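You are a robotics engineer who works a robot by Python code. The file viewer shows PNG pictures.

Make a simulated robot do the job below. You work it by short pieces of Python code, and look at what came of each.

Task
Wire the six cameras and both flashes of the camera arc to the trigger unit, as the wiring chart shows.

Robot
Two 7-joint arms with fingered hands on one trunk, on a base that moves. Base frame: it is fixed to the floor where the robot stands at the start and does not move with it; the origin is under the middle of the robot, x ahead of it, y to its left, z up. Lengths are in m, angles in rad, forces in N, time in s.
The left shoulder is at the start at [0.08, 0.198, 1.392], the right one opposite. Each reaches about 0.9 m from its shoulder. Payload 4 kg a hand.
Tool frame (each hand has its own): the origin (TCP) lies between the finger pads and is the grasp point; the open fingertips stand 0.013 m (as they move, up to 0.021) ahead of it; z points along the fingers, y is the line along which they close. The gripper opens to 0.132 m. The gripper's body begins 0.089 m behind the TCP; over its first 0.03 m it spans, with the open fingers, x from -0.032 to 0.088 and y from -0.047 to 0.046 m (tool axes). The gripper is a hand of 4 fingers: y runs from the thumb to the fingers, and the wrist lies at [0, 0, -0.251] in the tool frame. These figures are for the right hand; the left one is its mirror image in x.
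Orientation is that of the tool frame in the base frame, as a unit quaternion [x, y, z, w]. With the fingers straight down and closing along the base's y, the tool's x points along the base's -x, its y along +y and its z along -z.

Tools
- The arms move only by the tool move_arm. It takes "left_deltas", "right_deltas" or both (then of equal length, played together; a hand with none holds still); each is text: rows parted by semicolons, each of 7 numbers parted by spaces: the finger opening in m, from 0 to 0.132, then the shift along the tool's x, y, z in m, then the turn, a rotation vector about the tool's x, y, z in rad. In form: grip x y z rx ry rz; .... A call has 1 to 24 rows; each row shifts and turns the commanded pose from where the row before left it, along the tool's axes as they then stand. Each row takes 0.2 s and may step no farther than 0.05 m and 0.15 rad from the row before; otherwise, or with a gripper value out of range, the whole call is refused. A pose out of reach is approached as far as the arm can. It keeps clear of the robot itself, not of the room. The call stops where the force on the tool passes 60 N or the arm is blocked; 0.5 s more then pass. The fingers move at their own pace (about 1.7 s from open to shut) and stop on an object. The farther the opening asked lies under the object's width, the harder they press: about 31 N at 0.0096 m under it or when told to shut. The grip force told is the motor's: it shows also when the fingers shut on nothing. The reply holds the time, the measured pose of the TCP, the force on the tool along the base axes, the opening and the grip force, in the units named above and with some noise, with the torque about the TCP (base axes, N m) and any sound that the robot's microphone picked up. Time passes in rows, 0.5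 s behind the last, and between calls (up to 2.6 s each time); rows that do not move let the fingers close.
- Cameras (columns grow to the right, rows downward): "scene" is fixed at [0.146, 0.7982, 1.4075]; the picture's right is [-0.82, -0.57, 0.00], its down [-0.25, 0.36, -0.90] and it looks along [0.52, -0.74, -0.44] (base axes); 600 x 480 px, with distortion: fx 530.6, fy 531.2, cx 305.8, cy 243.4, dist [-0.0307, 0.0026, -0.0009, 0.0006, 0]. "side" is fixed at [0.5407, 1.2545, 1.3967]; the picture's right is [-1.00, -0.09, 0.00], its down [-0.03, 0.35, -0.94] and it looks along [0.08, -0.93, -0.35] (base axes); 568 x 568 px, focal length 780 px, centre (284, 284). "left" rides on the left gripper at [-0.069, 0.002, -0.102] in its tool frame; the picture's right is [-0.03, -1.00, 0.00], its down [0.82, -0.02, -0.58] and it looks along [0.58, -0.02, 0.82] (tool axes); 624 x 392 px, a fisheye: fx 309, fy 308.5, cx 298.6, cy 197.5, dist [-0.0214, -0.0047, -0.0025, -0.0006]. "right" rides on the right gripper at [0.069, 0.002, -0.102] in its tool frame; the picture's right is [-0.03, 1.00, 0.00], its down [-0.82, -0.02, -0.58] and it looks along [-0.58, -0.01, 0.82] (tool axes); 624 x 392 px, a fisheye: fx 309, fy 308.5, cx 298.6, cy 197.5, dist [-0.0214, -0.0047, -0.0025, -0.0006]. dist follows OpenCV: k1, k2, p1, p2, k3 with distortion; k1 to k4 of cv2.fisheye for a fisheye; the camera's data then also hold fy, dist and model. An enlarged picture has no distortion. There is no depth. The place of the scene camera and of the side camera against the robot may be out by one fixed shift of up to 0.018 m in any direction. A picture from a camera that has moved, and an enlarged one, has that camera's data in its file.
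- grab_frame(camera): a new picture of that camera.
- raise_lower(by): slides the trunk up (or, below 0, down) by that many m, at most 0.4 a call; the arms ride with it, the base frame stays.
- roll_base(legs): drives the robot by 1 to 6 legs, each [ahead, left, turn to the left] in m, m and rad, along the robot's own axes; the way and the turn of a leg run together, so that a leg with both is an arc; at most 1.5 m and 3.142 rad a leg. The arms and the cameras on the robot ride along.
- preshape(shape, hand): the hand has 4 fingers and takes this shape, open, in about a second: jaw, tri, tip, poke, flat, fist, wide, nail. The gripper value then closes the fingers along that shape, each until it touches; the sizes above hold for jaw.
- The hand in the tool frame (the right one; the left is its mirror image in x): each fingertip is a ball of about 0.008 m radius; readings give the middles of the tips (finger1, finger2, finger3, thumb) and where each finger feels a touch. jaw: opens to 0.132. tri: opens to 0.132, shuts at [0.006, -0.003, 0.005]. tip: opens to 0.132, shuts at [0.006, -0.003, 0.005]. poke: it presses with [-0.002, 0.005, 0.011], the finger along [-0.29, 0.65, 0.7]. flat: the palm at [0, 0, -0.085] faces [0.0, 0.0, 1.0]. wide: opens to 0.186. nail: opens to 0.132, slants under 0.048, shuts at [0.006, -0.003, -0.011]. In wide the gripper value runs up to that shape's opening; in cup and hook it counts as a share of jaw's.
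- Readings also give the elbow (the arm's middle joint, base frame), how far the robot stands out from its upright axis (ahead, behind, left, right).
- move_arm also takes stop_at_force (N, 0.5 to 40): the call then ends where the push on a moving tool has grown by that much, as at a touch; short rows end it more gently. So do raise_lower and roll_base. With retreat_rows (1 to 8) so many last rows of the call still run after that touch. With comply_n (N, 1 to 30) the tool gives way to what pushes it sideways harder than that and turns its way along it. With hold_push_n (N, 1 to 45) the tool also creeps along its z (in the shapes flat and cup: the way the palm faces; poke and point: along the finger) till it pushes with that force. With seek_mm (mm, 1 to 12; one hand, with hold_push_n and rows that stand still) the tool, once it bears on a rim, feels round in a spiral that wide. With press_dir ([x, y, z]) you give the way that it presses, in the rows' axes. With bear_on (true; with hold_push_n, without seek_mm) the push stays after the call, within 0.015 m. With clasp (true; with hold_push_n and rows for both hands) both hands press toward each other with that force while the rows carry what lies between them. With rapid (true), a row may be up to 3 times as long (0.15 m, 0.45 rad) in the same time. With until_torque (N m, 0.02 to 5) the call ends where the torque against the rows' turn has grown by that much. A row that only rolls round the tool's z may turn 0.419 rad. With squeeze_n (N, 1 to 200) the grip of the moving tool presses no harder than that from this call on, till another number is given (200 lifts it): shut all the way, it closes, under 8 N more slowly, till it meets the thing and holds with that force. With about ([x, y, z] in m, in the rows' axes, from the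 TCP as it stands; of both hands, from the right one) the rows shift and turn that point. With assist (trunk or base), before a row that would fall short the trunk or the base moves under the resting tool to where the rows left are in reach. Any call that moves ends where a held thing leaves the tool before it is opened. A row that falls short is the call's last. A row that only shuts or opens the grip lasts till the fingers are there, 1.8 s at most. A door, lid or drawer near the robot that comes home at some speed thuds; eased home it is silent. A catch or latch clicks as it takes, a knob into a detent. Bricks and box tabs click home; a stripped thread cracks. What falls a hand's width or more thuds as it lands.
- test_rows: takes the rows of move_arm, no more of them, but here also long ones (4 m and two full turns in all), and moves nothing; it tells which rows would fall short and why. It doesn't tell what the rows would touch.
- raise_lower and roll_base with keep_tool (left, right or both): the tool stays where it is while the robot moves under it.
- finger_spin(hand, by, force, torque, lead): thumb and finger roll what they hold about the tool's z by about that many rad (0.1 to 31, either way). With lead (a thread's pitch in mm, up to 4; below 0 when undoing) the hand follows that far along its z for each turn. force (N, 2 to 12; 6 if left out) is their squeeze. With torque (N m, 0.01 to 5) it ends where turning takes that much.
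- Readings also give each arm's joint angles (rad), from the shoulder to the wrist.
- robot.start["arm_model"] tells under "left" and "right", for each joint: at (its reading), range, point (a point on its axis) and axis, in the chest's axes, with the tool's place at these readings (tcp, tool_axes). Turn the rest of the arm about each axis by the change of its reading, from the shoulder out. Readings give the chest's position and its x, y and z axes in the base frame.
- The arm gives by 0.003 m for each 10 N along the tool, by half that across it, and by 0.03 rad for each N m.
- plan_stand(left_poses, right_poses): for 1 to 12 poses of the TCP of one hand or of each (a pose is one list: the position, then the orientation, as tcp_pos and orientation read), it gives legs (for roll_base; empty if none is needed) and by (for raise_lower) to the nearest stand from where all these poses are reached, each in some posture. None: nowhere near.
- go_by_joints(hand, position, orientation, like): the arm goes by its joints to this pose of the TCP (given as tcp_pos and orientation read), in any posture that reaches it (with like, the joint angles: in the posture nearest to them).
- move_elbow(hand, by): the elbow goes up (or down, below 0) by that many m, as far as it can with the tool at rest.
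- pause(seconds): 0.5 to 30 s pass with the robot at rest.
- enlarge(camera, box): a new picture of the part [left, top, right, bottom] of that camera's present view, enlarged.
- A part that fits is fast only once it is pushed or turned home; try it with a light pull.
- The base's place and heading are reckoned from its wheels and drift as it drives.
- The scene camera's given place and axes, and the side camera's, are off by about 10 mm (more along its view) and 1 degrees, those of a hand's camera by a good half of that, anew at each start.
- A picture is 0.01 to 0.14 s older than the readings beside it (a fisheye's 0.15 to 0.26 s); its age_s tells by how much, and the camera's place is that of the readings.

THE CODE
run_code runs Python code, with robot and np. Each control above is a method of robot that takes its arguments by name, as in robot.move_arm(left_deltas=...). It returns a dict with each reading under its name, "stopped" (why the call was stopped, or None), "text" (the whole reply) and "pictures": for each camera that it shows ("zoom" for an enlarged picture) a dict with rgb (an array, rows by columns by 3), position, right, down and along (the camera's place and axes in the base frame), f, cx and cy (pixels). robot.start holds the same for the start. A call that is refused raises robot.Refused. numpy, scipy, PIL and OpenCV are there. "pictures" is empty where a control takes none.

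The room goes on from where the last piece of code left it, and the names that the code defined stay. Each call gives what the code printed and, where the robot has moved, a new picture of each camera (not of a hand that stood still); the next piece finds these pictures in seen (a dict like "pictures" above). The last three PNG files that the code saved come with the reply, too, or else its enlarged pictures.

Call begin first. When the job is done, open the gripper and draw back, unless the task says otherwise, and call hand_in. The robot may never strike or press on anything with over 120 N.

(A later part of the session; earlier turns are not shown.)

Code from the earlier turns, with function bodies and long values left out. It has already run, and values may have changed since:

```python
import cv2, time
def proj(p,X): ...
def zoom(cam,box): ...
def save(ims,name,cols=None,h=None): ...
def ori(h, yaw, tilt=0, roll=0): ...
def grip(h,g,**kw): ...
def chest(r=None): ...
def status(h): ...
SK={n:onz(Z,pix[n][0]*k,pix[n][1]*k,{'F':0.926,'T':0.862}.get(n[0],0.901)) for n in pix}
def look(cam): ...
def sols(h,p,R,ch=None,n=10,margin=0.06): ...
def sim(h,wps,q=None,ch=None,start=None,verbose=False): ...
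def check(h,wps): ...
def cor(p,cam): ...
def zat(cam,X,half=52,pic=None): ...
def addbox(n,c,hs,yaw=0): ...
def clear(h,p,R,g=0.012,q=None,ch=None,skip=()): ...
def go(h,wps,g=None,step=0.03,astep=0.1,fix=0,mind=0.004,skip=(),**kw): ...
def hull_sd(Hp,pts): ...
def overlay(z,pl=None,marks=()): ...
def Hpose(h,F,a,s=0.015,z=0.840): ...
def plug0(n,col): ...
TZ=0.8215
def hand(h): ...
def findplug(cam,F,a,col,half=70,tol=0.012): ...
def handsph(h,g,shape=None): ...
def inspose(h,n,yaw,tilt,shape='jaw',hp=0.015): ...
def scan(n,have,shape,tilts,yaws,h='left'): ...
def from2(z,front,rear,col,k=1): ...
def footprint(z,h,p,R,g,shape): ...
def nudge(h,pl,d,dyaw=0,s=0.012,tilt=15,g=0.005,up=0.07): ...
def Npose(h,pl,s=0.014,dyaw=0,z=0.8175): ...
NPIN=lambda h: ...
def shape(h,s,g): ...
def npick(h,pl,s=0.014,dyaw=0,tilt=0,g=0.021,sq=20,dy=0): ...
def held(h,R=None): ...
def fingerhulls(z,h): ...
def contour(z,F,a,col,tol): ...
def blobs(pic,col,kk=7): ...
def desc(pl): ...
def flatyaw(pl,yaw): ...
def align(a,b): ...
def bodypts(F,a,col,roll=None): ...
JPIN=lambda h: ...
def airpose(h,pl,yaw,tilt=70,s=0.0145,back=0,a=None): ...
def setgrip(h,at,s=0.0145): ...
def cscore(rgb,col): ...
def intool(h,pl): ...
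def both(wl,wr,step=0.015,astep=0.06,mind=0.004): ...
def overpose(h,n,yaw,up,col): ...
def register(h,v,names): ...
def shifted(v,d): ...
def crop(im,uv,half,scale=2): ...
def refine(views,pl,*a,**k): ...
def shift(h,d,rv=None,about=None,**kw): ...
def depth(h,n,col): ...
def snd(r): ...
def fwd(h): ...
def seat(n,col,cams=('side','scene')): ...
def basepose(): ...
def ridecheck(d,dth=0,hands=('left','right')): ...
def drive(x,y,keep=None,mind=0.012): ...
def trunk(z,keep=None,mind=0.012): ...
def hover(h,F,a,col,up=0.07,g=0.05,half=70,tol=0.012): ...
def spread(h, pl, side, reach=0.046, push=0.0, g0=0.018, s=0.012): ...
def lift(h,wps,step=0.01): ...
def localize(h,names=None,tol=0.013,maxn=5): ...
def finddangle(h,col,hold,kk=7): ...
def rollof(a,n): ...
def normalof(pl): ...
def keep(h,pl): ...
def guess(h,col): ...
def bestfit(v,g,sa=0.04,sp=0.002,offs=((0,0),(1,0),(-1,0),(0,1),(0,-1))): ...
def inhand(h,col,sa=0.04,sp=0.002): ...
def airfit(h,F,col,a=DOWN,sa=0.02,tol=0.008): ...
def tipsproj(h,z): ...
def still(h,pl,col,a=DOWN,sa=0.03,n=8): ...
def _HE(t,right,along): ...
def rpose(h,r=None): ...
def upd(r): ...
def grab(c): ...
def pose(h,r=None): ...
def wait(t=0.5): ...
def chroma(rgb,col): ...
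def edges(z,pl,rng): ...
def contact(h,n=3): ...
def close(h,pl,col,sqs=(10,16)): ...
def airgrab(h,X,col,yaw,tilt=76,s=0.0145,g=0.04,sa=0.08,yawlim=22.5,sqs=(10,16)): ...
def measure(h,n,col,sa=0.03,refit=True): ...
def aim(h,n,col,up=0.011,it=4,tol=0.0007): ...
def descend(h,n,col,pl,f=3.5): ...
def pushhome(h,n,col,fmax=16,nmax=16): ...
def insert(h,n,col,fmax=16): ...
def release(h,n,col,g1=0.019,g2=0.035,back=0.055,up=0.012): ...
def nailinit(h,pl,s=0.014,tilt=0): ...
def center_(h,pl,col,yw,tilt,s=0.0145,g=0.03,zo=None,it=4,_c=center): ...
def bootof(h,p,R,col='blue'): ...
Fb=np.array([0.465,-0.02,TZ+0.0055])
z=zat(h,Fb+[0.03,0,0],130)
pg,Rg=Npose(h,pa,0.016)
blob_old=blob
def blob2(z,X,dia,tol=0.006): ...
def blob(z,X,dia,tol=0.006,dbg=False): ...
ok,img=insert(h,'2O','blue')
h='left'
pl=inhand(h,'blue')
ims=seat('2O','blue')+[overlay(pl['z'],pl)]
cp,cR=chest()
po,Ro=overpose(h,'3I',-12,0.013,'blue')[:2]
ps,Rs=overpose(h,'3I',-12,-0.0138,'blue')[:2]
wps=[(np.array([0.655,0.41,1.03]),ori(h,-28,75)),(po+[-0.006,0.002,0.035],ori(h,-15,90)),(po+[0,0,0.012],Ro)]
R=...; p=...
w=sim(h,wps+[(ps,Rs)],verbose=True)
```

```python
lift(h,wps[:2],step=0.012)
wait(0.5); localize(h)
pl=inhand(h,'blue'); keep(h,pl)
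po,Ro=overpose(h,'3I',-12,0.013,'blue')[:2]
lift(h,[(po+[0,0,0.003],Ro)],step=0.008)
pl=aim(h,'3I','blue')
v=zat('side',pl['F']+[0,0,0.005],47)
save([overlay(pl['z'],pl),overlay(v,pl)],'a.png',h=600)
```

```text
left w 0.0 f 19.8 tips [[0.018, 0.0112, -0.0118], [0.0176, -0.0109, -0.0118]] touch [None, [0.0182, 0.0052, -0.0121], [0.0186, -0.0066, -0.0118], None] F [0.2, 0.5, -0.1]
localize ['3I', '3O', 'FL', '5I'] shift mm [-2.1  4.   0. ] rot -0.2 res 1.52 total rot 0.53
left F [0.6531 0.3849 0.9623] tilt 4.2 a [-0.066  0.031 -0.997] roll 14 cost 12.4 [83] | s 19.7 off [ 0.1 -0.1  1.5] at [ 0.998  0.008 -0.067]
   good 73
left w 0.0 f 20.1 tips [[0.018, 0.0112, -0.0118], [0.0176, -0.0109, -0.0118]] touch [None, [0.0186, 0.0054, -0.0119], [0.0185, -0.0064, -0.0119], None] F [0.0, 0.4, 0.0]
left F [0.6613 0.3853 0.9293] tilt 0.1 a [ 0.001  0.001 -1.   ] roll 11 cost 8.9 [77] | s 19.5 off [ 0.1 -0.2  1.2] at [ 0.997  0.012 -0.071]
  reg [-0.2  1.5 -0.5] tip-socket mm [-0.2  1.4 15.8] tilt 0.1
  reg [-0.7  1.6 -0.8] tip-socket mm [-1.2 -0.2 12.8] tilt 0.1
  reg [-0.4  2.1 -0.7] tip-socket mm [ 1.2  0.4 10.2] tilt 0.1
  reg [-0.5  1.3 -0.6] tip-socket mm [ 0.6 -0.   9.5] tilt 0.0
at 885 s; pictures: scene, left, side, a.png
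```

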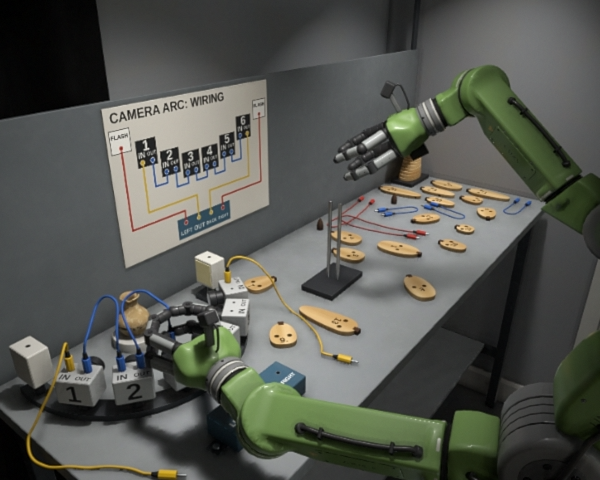

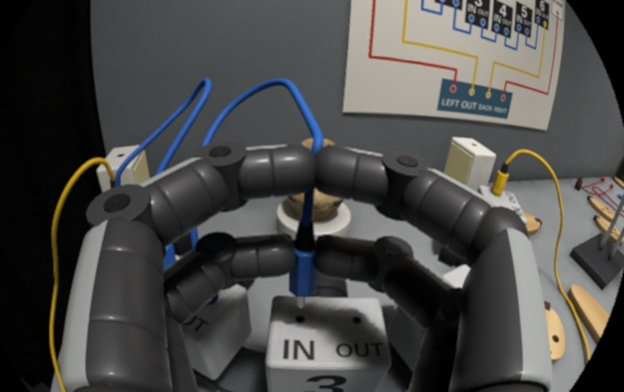

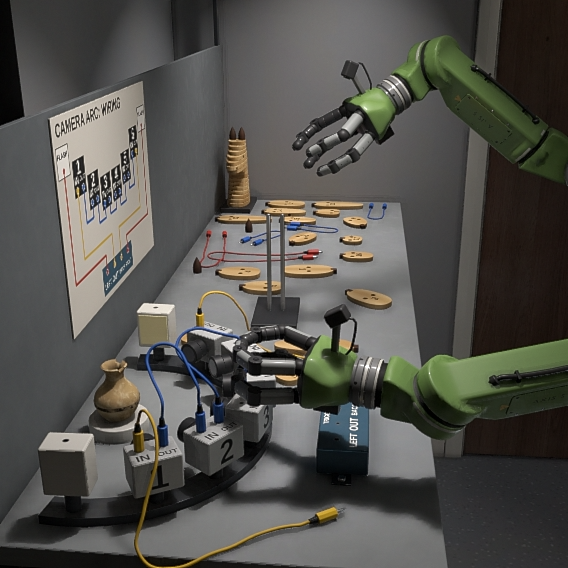

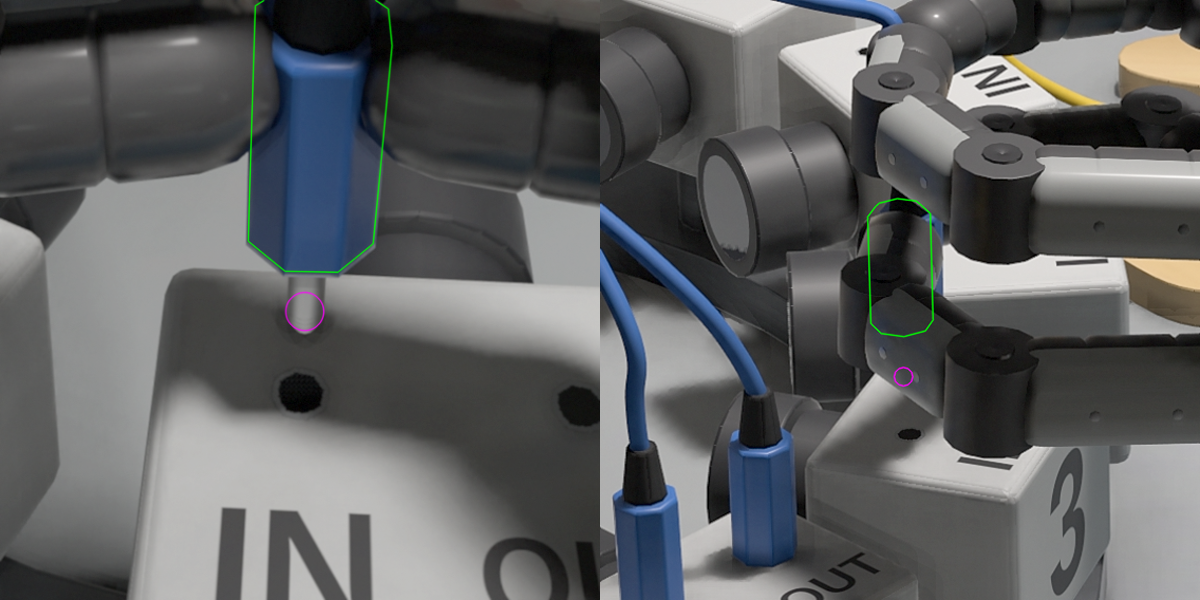

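```python
ok,img=insert(h,'3I','blue')
print(ok); hand(h)
ims=[img,zat(h,SK['3I']+[0,0,0.01],60)]
if ok:
    p,R=pose(h); print(clear(h,p,R,0.019))
    release(h,'3I','blue',g1=0.019,g2=0.019,back=0.05,up=0.018)
    ims+=[zat(h,SK['3I']+[0,0,0.01],60)]+seat('3I','blue')
save(ims,'a.png',h=380)
```

```text
left F [0.6625 0.3839 0.923 ] tilt 1.4 a [ 0.025 -0.003 -1.   ] roll 11 cost 17.0 [81] | s 19.7 off [ 0.  -0.2  0.9] at [ 0.999  0.014 -0.046]
  reg [-0.4  1.4 -0.6] tip-socket mm [ 1.2 -0.1  9.3] tilt 1.4
  reg [-0.2  1.6 -0.4] tip-socket mm [-0.5  0.1 10.5] tilt 0.1
STOPPED stopped in row 16 (left hand): the force on the tool changed by as much as was asked; the commanded pose now lies on the row's line, as far along as the tool got
  tip [-0.6 -0.8 -7.3] F [0.6, 0.7, 1.3] []
  push [(np.float64(2.8), ''), (np.float64(4.3), ''), (np.float64(3.6), ''), (np.float64(4.3), ''), (np.float64(6.2), ''), (np.float64(7.8), ''), (np.float64(9.4), ''), (np.float64(10.4), ''), (np.float64(8.5), 'snap'), (np.float64(8.4), ''), (np.float64(10.0), '')] tip [  2.5  -0.3 -16.7] F [ 0.22 -0.09  9.99]
  back [np.float64(6.4), np.float64(2.6), np.float64(0.9), np.float64(-1.6)] tip [  0.2  -0.2 -15.7] []
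left w 0.0 f 20.3 tips [[0.0182, 0.0114, -0.0109], [0.0176, -0.0109, -0.0118]] touch [None, [0.0183, 0.0064, -0.0114], [0.0181, -0.005, -0.0113], None] F [1.94, 1.29, -1.64]
True
left w 0.0 f 20.2 tips [[0.0182, 0.0114, -0.0109], [0.0176, -0.0109, -0.0118]] touch [None, [0.0191, 0.006, -0.0114], [0.0183, -0.0063, -0.0114], None] F [3.0, 0.6, -1.0]
(0.0027, 'plug2O', 17)
  released [-0.5, 0.8, 0.5] []
at 905 s; pictures: scene, left, side, a.png
```

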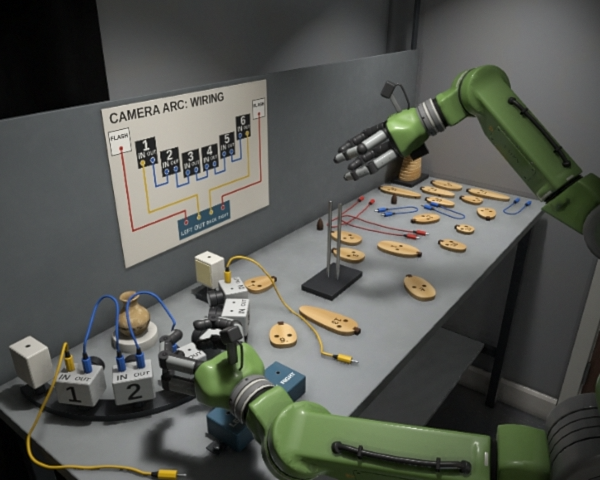

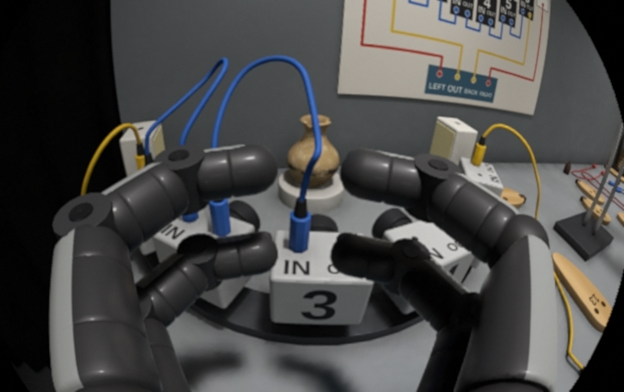

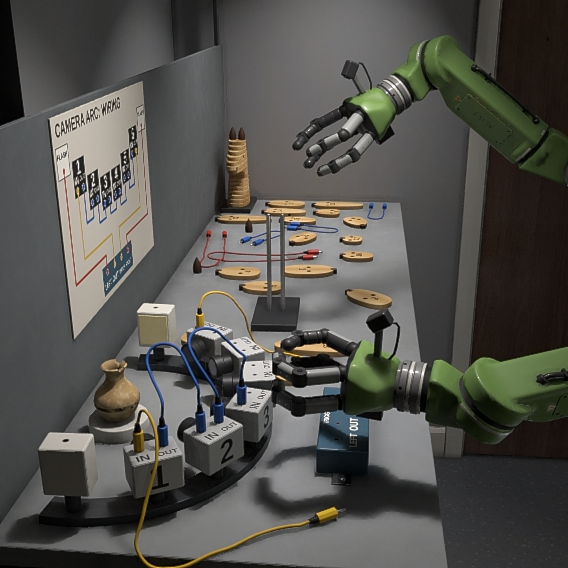

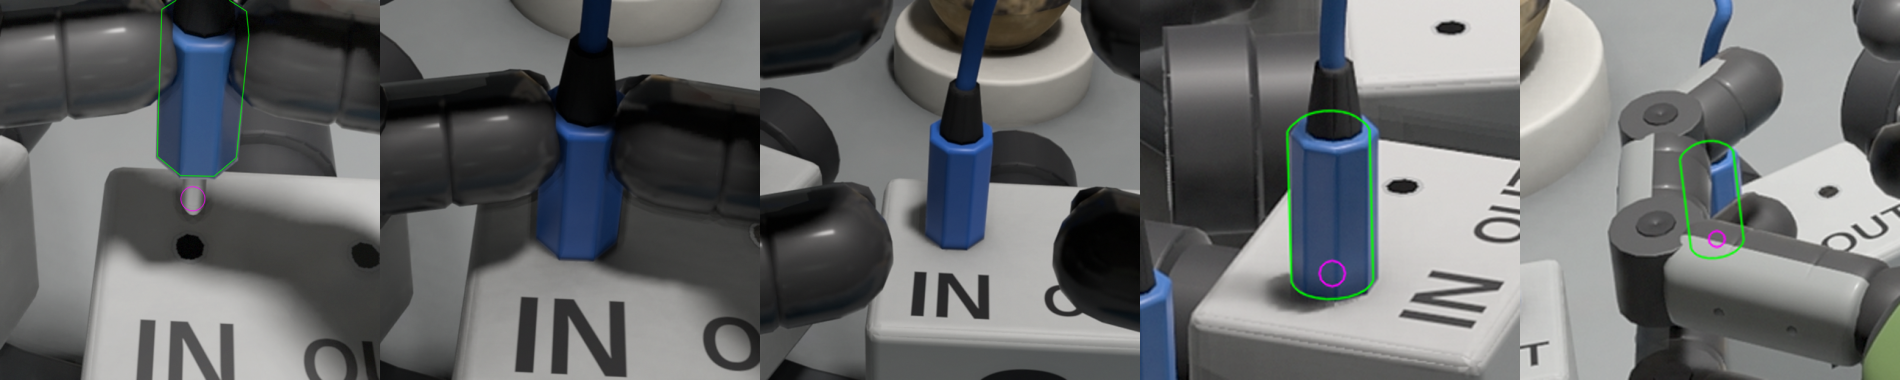

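```python
addbox('cabB',[0.715,0.395,0.975],[0.03,0.025,0.035])
p,R=pose('left')
go('left',[(p+[-0.02,0.0,0.06],ori('left',-18,80)),(np.array([0.58,0.38,1.13]),ori('left',-28,55))],g=0.02)
shape('left','jaw',0.04)
def carry(h):
    b=basepose(); s=1 if h=='left' else -1
    return np.array([b[0]+0.56,b[1]+s*0.22,1.13]),ori(h,-s*27,55)
go('right',[carry('right')])
drive(0.023,-0.30)
drive(0.14,-0.30)
status('right'); status('left')
for n in ('Ca','Cb','Da','Db','Ea','Eb'): print(n,plug0(n,'blue'))
```

```text
base [0.0222, -0.287, 0.025] None
base [0.1376, -0.3006, 0.027] None
right p [0.7027, -0.5211, 1.1325] q [0.41, -0.621, 1.461, 1.396, 1.232, -1.805, 1.496] F [-0.2, -0.4, -0.6] w 0.0405 0.0 elbow [0.2723, -0.5154, 1.1178] chest [0.1405, -0.3002, 1.3379]
left p [0.6957, -0.0683, 1.1319] q [0.386, -0.548, 1.419, 1.377, 1.292, -1.861, 1.503] F [0.5, -0.3, 0.7] w 0.0386 0.1 elbow [0.2716, -0.077, 1.1156] chest [0.1405, -0.3002, 1.3379]
Ca (array([ 0.7901, -0.4859,  0.8271]), array([0.4924, 0.8704, 0.    ]))
Cb (array([ 0.7588, -0.4672,  0.8271]), array([0.4849, 0.8746, 0.    ]))
Da (array([ 0.6935, -0.6026,  0.8271]), array([ 0.9934, -0.115 ,  0.    ]))
Db (array([ 0.6877, -0.6384,  0.8271]), array([ 0.9935, -0.1141,  0.    ]))
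Ea (array([ 0.4815, -0.8382,  0.8271]), array([-0.0731, -0.9973,  0.    ]))
Eb (array([ 0.4447, -0.8349,  0.8271]), array([-0.0528, -0.9986,  0.    ]))
at 916 s; pictures: scene, right, left, side
```

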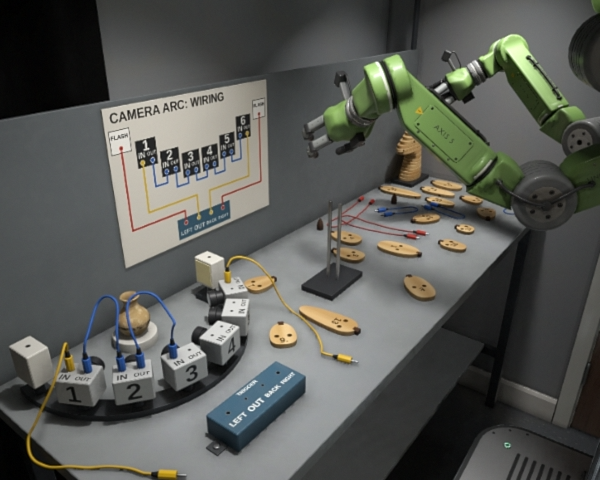

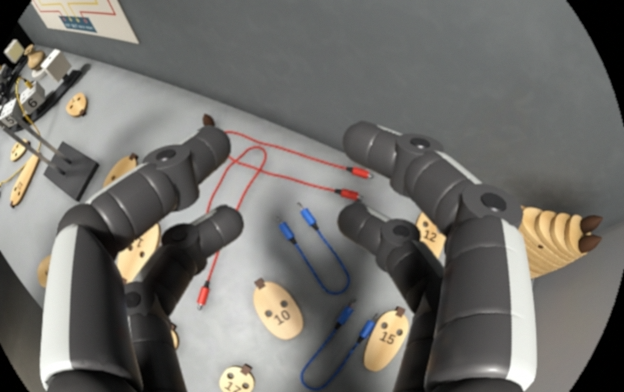

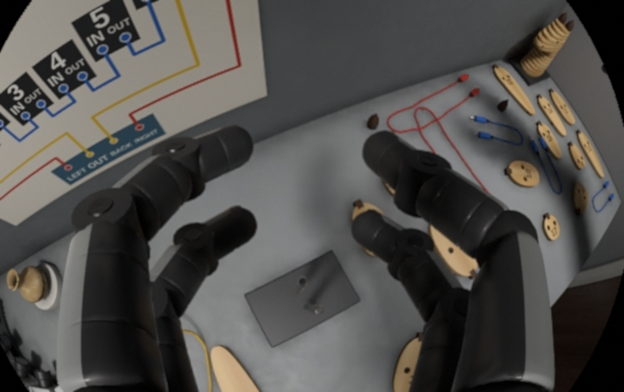

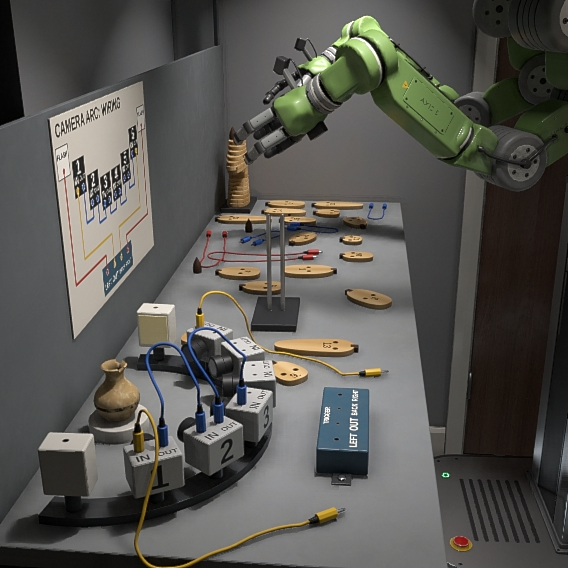

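```python
h='right'
def topview(cam,x0,x1,y0,y1,res=0.0006,zz=None,pic=None):
    c=np.array([(x0+x1)/2,(y0+y1)/2,TZ]); 
    v=pic if pic is not None else look(cam)
    xs=np.arange(x1,x0,-res); ys=np.arange(y1,y0,-res); Xg,Yg=np.meshgrid(xs,ys,indexing='ij')
    P_=np.stack([Xg,Yg,np.full_like(Xg,TZ+0.004 if zz is None else zz)],-1); uv=proj(v,P_).astype(np.float32)
    im=cv2.remap(v['rgb'].astype(np.uint8),uv[...,0],uv[...,1],cv2.INTER_CUBIC)
    for x in np.arange(np.ceil(x0/0.05)*0.05,x1,0.05):
        i=int((x1-x)/res); cv2.line(im,(0,i),(8,i),(255,255,0),1); cv2.putText(im,'%.2f'%x,(10,i+4),0,0.4,(255,255,0),1)
    for y in np.arange(np.ceil(y0/0.05)*0.05,y1,0.05):
        j=int((y1-y)/res); cv2.line(im,(j,0),(j,8),(255,255,0),1); cv2.putText(im,'%.2f'%y,(j-18,20),0,0.4,(255,255,0),1)
    return im
grip(h,0.12); wait(0.3)
tv=topview(h,0.52,0.92,-0.72,-0.26)
Fa,aa=plug0('Ca','blue'); Fb,ab=plug0('Cb','blue')
Fm=(Fa+Fb)/2; pg,Rg=Hpose(h,Fm,aa)
wps=[(np.array([0.70,-0.50,1.02]),ori(h,60,15)),(np.array([0.70,-0.50,0.97]),ori(h,140,0)),(np.array([0.73,-0.49,0.94]),ori(h,220,0)),(pg+[0,0,0.08],Rg)]
print(sim(h,wps,verbose=True)[:2])
go(h,wps,g=0.09)
wait(0.5); status(h)
z=zat(h,Fm-aa*0.03,150)
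save([tv,z],'a.png',h=700)
```

```text
Traceback (most recent call last):
  File "code121", line 13, in <module>
    grip(h,0.12); wait(0.3)
                  ~~~~^^^^^
Refused: 0.3 is not a number from 0.5 to 30
at 917 s; pictures: scene, right, side
```

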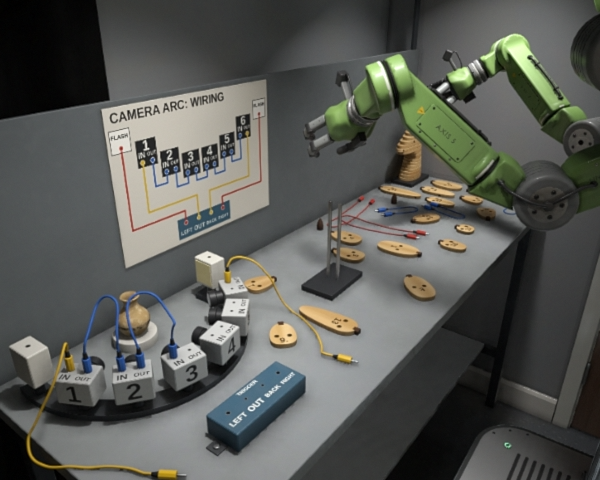

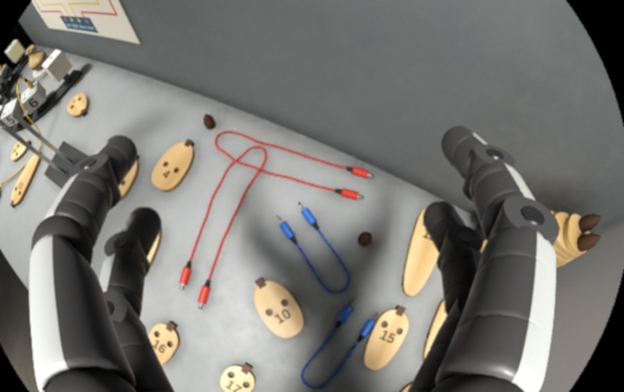

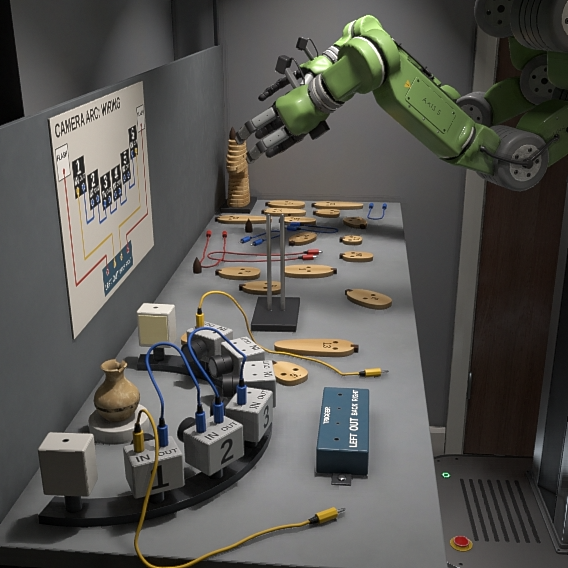

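```python
vz=zoom('right',[130,70,450,390])
tv=topview(h,0.52,0.92,-0.72,-0.26,pic=cor(vz,'right'))
zx=zoom('right',[205,120,285,200])
Fa,aa=plug0('Ca','blue'); Fb,ab=plug0('Cb','blue')
Fm=(Fa+Fb)/2; pg,Rg=Hpose(h,Fm,aa)
wps=[(np.array([0.70,-0.50,1.02]),ori(h,60,15)),(np.array([0.70,-0.50,0.97]),ori(h,140,0)),(np.array([0.73,-0.49,0.94]),ori(h,220,0)),(pg+[0,0,0.08],Rg)]
print(sim(h,wps,verbose=True)[:2])
go(h,wps,g=0.09)
wait(0.5); status(h)
z=zat(h,Fm-aa*0.03,150)
save([tv,zx,z],'a.png',h=650)
```

```text
0.0 [ 0.16 -0.07  1.35  0.75  1.23 -2.49  1.47]
   0.0 [ 0.04  0.04  1.23  0.64  0.95 -2.45  0.07]
   0.0 [ 0.02  0.2   1.01  0.62  0.85 -2.31 -1.41]
   0.0 [ 0.05  0.37  0.79  0.61  0.78 -2.2  -1.87]
(np.float64(0.0), np.float64(0.11))
right p [0.7581, -0.5056, 0.9226] q [0.044, 0.483, 0.401, 1.012, 0.934, -2.431, -1.712] F [0.1, -0.1, 1.1] w 0.0871 0.0 elbow [0.4556, -0.5032, 1.1114] chest [0.1414, -0.3005, 1.3391]
at 928 s; pictures: scene, right, side
```

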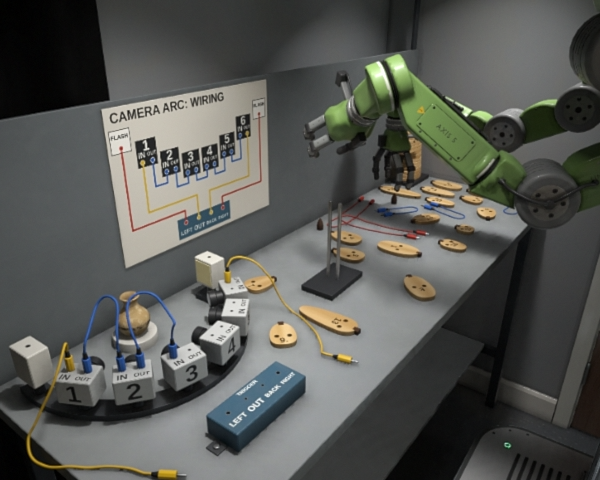

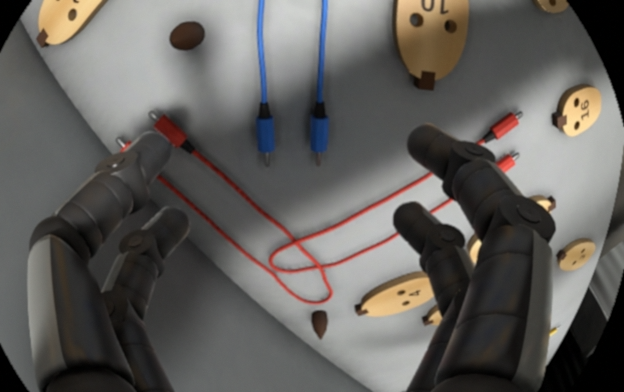

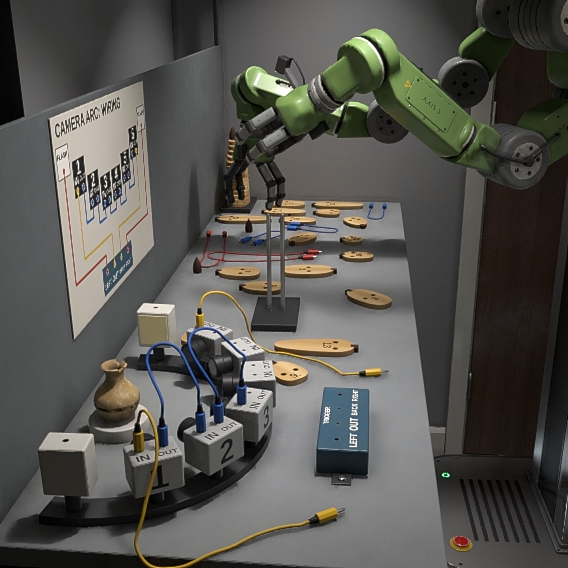

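View a.png

```text
The path a.png is not an absolute path, it should start with `/`. Maybe you meant /a.png?
```

```python
zx2=zoom('right',[260,225,345,310])
save([tv,zx2,z],'b.png',h=600)
import os; print(os.getcwd(), os.path.getsize('a.png'))
```

```text
/workdir/runs/start0 1304827
at 928 s; pictures: b.png
```

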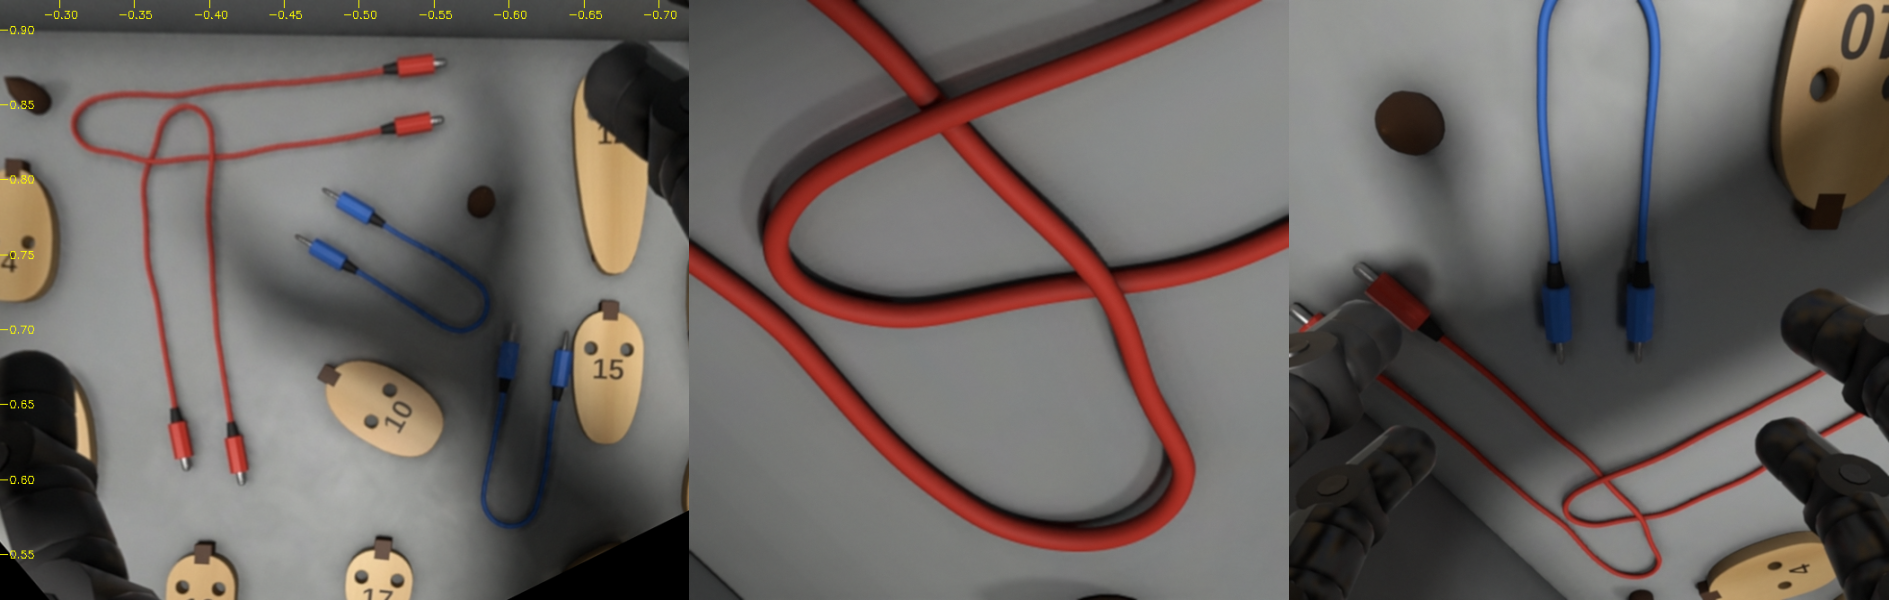

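```python
k=z['rgb'].shape[0]/600
F1,a1=from2(z,(1559-1289,342),(1556-1289,288),'blue',k); F2_,a2=from2(z,(1639-1289,340),(1640-1289,286),'blue',k)
pa=findplug(h,F1,a1,'blue',tol=0.006); pb=findplug(h,F2_,a2,'blue',tol=0.006)
sd=pb['F']-pa['F']; print(np.linalg.norm(sd))
F,a=spread(h,pa,sd/np.linalg.norm(sd),reach=0.049)
pa=hover(h,F,a,'blue',up=0.06,g=0.09,half=130,tol=0.006)
pg,Rg=Npose(h,pa,0.016)
save([overlay(pa['z'],pa),footprint(pa['z'],h,pg,Rg,0.021,'nail')],'a.png',h=600)
```

```text
plug [ 0.7883 -0.4879  0.8271] -120.2 cost 23.1 [356]
plug [ 0.7573 -0.4698  0.8271] -120.7 cost 64.1 [360]
0.03586962177146073
at [-0.0011  0.0002  0.0014]
STOPPED stopped in row 11 (right hand): the force on the tool changed by as much as was asked; the commanded pose now lies on the row's line, as far along as the tool got
off target right [0.005  0.0051]
touch z 0.8356911697809908
right w 0.0492 f 0.1 tips [[-0.0179, 0.032, 0.0065], [-0.0186, -0.0316, 0.0059]] touch None F [-0.3, 0.8, 0.5]
plug [ 0.7867 -0.4886  0.8271] -120.2 cost 23.9 [182]
at 939 s; pictures: scene, right, side, a.png
```

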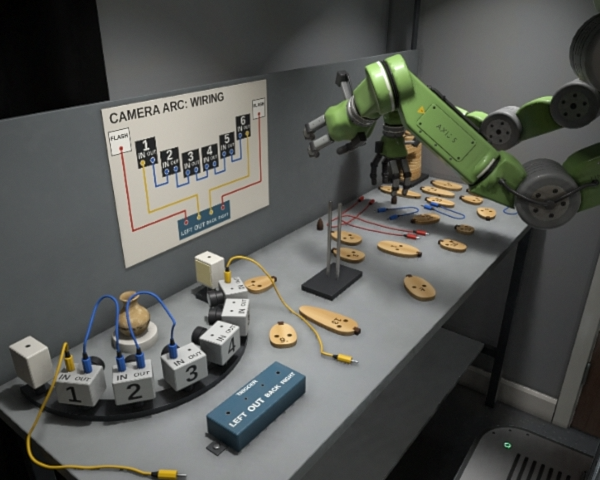

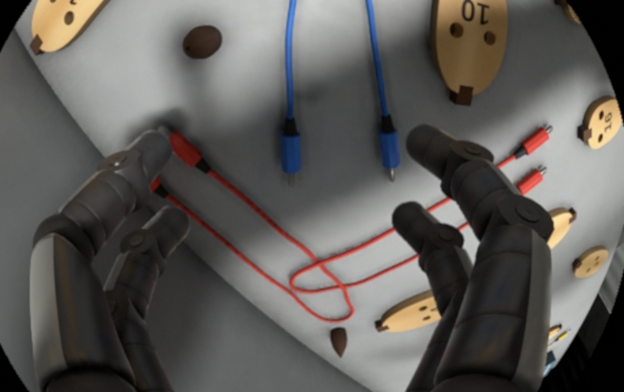

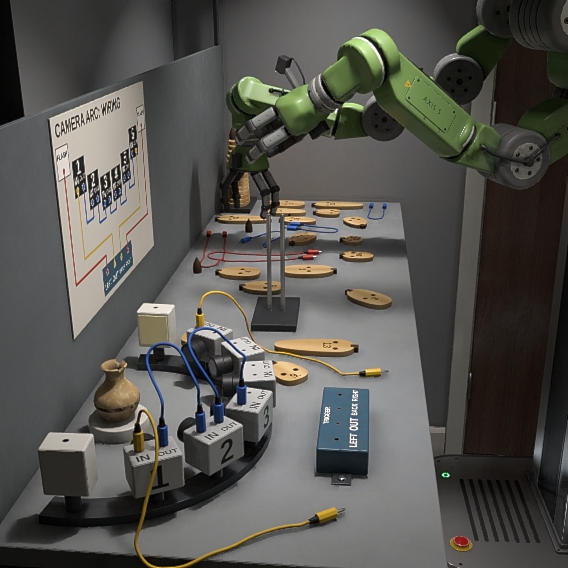

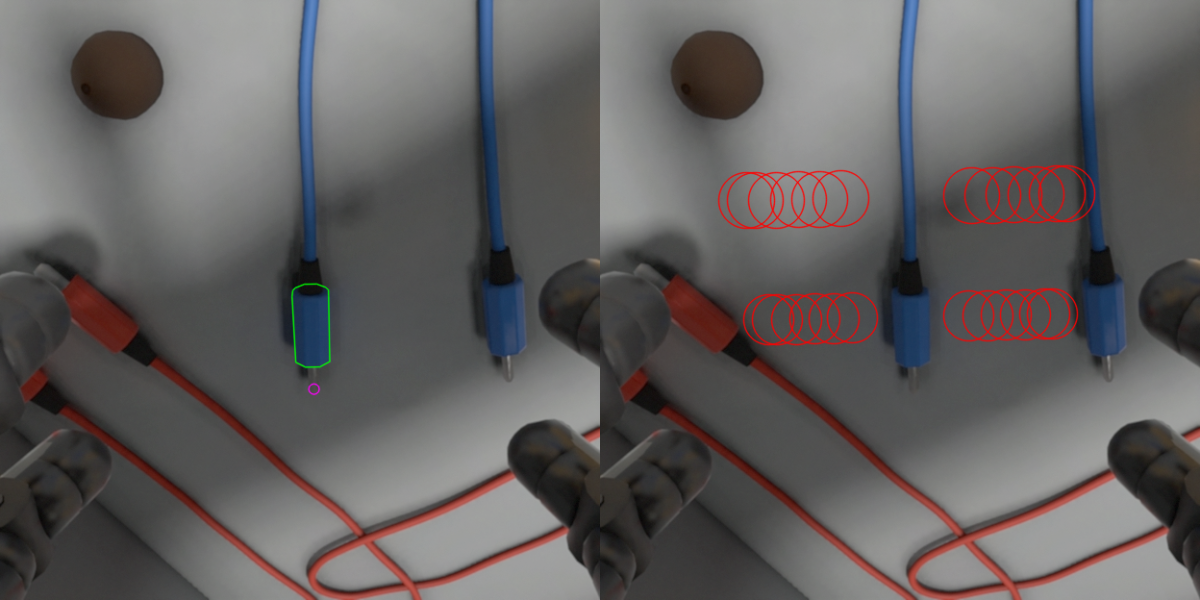

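```python
npick(h,pa,s=0.015)
print(held(h))
img=nailinit(h,pa,0.015)
save([img],'a.png',h=500)
```

```text
at [ 0.7708 -0.5165  0.826 ] want [ 0.7701 -0.5172  0.8175]
down [ 0.7701 -0.517   0.8175] [0.5, 0.3, 3.4] [[0.0188, 0.0171, -0.0032], [-0.0183, 0.0165, -0.0026], [-0.0178, -0.0157, -0.0029], None]
right w 0.0021 f 5.1 tips [[-0.018, 0.012, -0.0117], [-0.0184, -0.0103, -0.0108]] touch [[0.018, 0.006, -0.0027], [-0.0188, 0.0055, -0.0114], [-0.0187, -0.0054, -0.0109], [0.0186, -0.0085, -0.0024]] F [-0.17, -0.2, 3.84]
right w 0.0021 f 4.8 tips [[-0.018, 0.012, -0.0117], [-0.0184, -0.0103, -0.0108]] touch [None, [-0.0189, 0.0055, -0.0108], [-0.0182, -0.0065, -0.0114], None] F [-1.2, 0.4, -1.2]
right w 0.0006 f 19.7 tips [[-0.018, 0.0106, -0.0122], [-0.018, -0.0092, -0.0113]] touch [None, [-0.0198, 0.0056, -0.0124], [-0.0183, -0.0055, -0.0127], None] F [-0.17, 0.04, -0.49]
True
right F [ 0.7867 -0.4872  0.8506] tilt 92.1 a [0.471 0.881 0.036] roll 0 cost 43.0 [112] | s 16.3 off [-0.   0.1  1. ] at [-0.998  0.042 -0.036]
   good 75
at 953 s; pictures: scene, right, side, a.png
```

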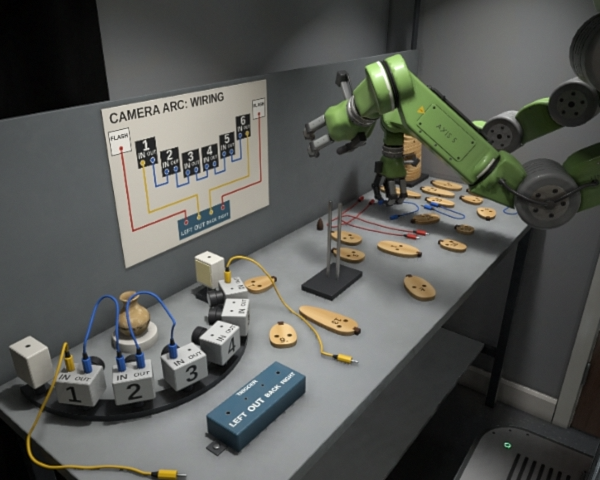

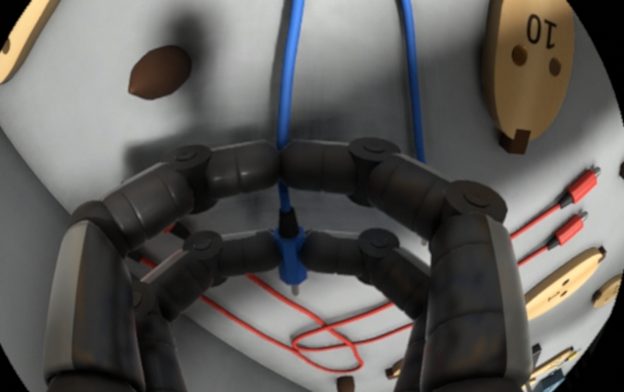

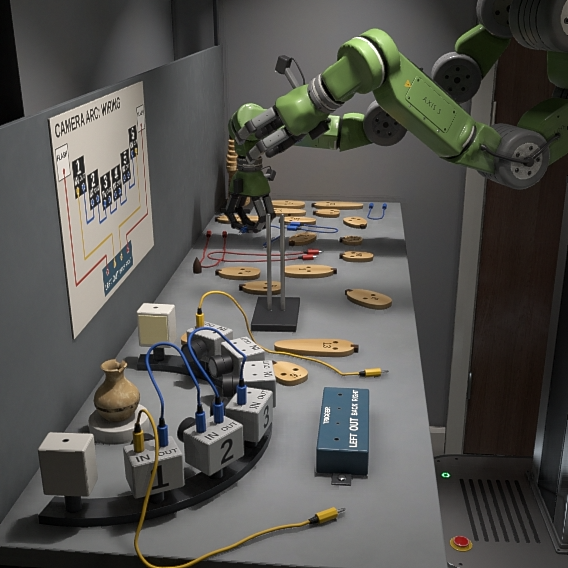

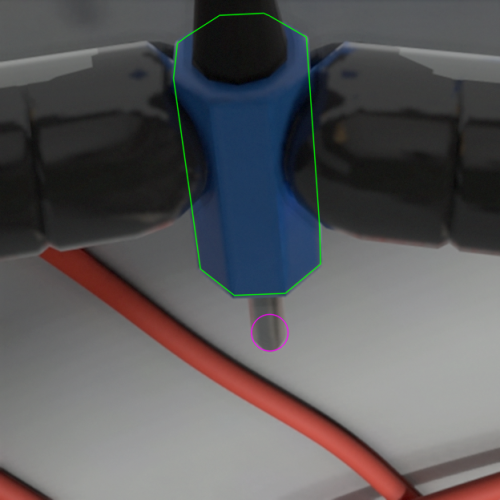

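```python
p,R=pose(h)
wps=[(np.array([0.755,-0.52,0.92]),R),(np.array([0.725,-0.51,1.01]),R),(np.array([0.70,-0.49,1.085]),R),(np.array([0.70,-0.48,1.09]),ori(h,160,0)),(np.array([0.70,-0.47,1.10]),ori(h,85,10)),(np.array([0.73,-0.44,1.19]),ori(h,50,42))]
print(sim(h,wps,verbose=True)[:2], check(h,wps))
lift(h,wps[:3],step=0.012)
save([zat('side',[0.70,-0.5,0.95],80)],'a.png',h=600)
```

```text
0.0 [ 0.07  0.45  0.49  0.92  0.89 -2.37 -1.76]
   0.0 [ 0.06  0.22  1.11  0.66  1.1  -2.64 -1.54]
   0.0 [ 0.02  0.15  1.55  0.33  1.21 -2.77 -1.38]
   0.0 [-0.    0.17  1.6   0.25  1.16 -2.72 -0.03]
   0.0 [ 0.07  0.16  1.62  0.25  1.35 -2.71  1.29]
   0.0 [ 0.21 -0.06  1.52  0.88  1.54 -2.36  1.75]
(np.float64(0.0), np.float64(0.16)) True
right w 0.0005 f 20.1 tips [[-0.018, 0.0106, -0.0122], [-0.018, -0.0092, -0.0113]] touch [None, [-0.0196, 0.0064, -0.0118], [-0.0175, -0.0053, -0.0127], None] F [0.4, -0.3, -0.5]
at 958 s; pictures: scene, right, side, a.png
```

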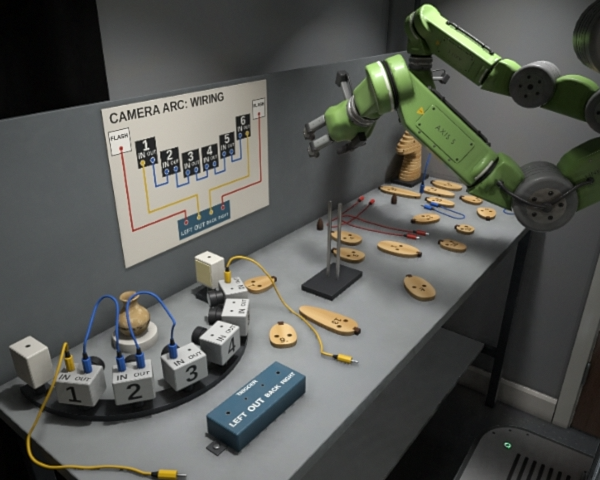

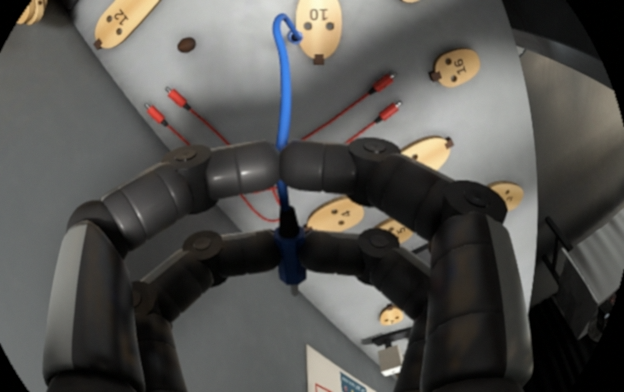

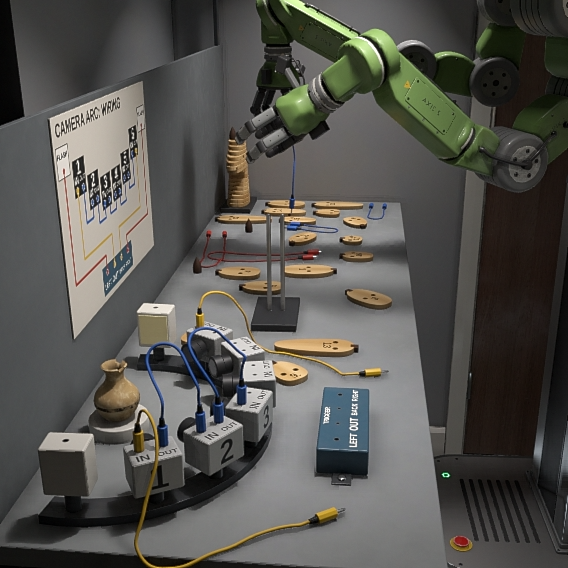

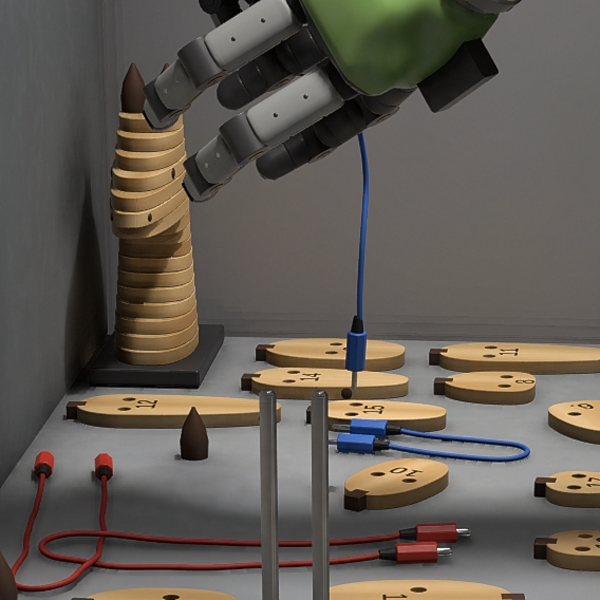

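```python
wps=[(np.array([0.70,-0.48,1.09]),ori(h,160,0)),(np.array([0.70,-0.47,1.10]),ori(h,85,10)),(np.array([0.70,-0.44,1.19]),ori(h,50,42)),(np.array([0.69,-0.42,1.235]),ori(h,50,48))]
print(sim(h,wps,verbose=True)[:2])
lift(h,wps,step=0.015)
drive(0.023,-0.29)
wait(1.0)
save([zat('side',pose(h)[0]+[0,0,-0.12],110)],'a.png',h=500)
status(h); status('left')
```

```text
0.0 [-0.    0.13  1.54  0.32  1.12 -2.66 -0.08]
   0.0 [ 0.07  0.12  1.57  0.31  1.3  -2.65  1.23]
   0.0 [ 0.23 -0.23  1.54  1.03  1.56 -2.38  1.75]
   0.0 [ 0.22 -0.23  1.54  1.14  1.65 -2.38  1.85]
(np.float64(0.0), np.float64(0.1))
right w 0.0001 f 19.7 tips [[-0.018, 0.0106, -0.0122], [-0.018, -0.0092, -0.0113]] touch [None, [-0.0191, 0.0053, -0.0118], [-0.0177, -0.0053, -0.0124], None] F [0.1, 0.0, 0.1]
base [0.0236, -0.2909, 0.023] None
right p [0.5763, -0.412, 1.2343] q [0.222, -0.175, 1.684, 0.993, 1.7, -2.443, 1.927] F [-0.7, -0.1, -0.6] w 0.0001 19.8 elbow [0.2426, -0.5132, 1.1804] chest [0.0271, -0.2892, 1.3203]
left p [0.5796, -0.0581, 1.1314] q [0.386, -0.576, 1.525, 1.311, 1.297, -1.873, 1.515] F [0.3, 0.5, -0.2] w 0.0388 0.0 elbow [0.1579, -0.0673, 1.1109] chest [0.0271, -0.2892, 1.3203]
at 977 s; pictures: scene, right, left, side, a.png
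```

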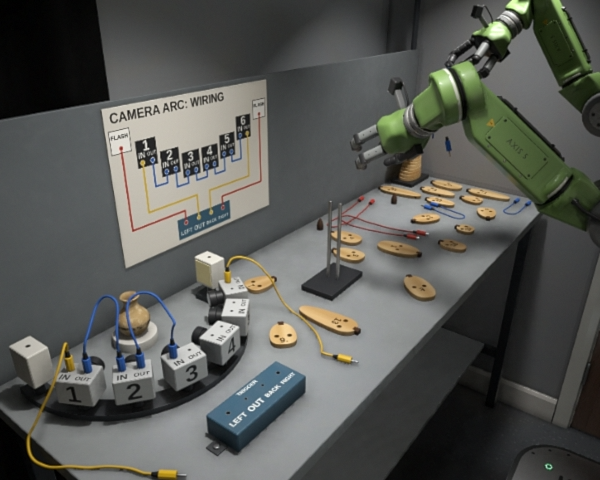

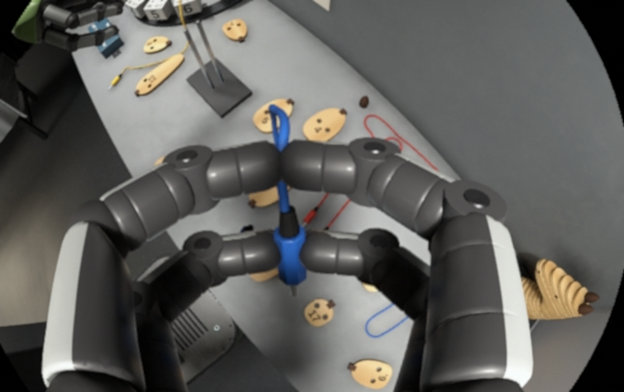

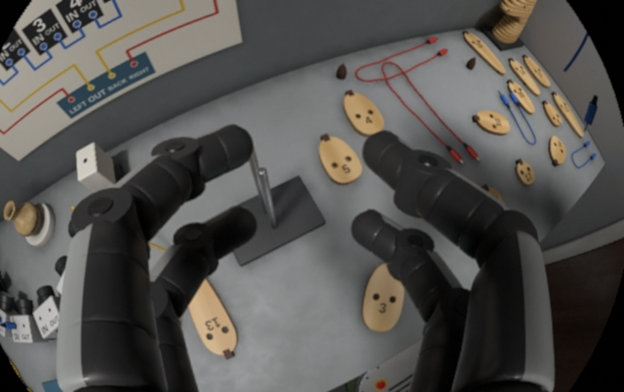

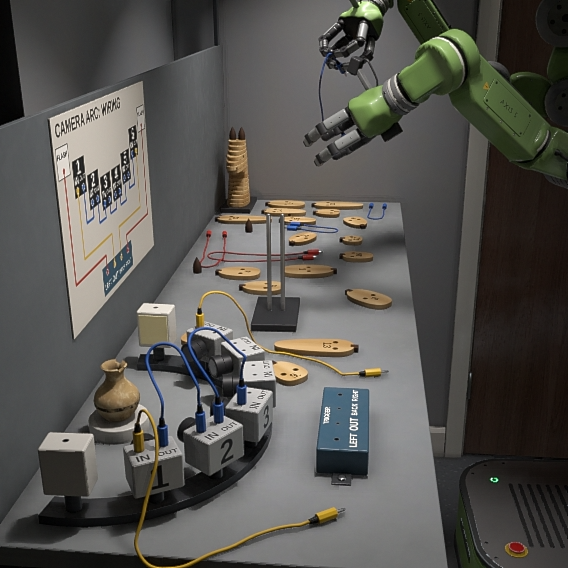

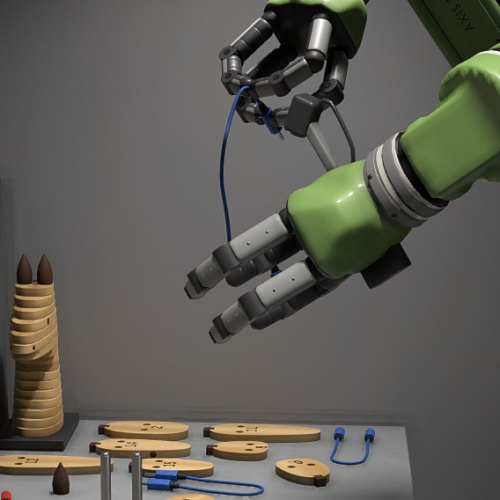

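```python
drive(0.023,0.30)
lift('right',[(np.array([0.665,0.20,1.195]),ori('right',50,42))],step=0.012)
go('left',[(np.array([0.60,0.40,1.10]),ori('left',-38,65))],g=0.04)
wait(2)
pR=pose('right')[0]
def dangle2(col,Xe,cams=('side','scene','left'),rad_=0.06):
    # body of a hanging plug: strongest blob of the colour near the expected place, in each camera
    obs=[]
    for c in cams:
        v=look(c); uv=proj(v,Xe); 
        if not(20<uv[0]<v['rgb'].shape[1]-20 and 20<uv[1]<v['rgb'].shape[0]-20): continue
        s=v['f']/np.linalg.norm(Xe-v['position']); half=int(min(max(47,rad_*s),uv[0],uv[1],v['rgb'].shape[1]-uv[0],v['rgb'].shape[0]-uv[1]))
        z=zat(c,Xe,half); obs.append(z)
    return obs
Xe=pR+[0.012,0.03,-0.155]
zs=dangle2('blue',Xe)
save([overlay(z,None,[Xe]) for z in zs],'a.png',h=600); print([z['rgb'].shape for z in zs])
print(finddangle('left','blue',Xe))
```

```text
base [0.0285, 0.2797, 0.018] None
right w 0.0001 f 19.9 tips [[-0.018, 0.0106, -0.0122], [-0.018, -0.0092, -0.0113]] touch [None, [-0.0184, 0.0061, -0.0117], [-0.0178, -0.0049, -0.0119], None] F [-0.3, 0.1, -0.8]
[(568, 568, 3), (479, 600, 3), (624, 624, 3)]
dangle (np.float64(0.049), array([0.709, 0.194, 1.023]), array([395.2,  61.5]), 224)
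[0.7086 0.1943 1.023 ]
at 991 s; pictures: scene, right, left, side, a.png
```

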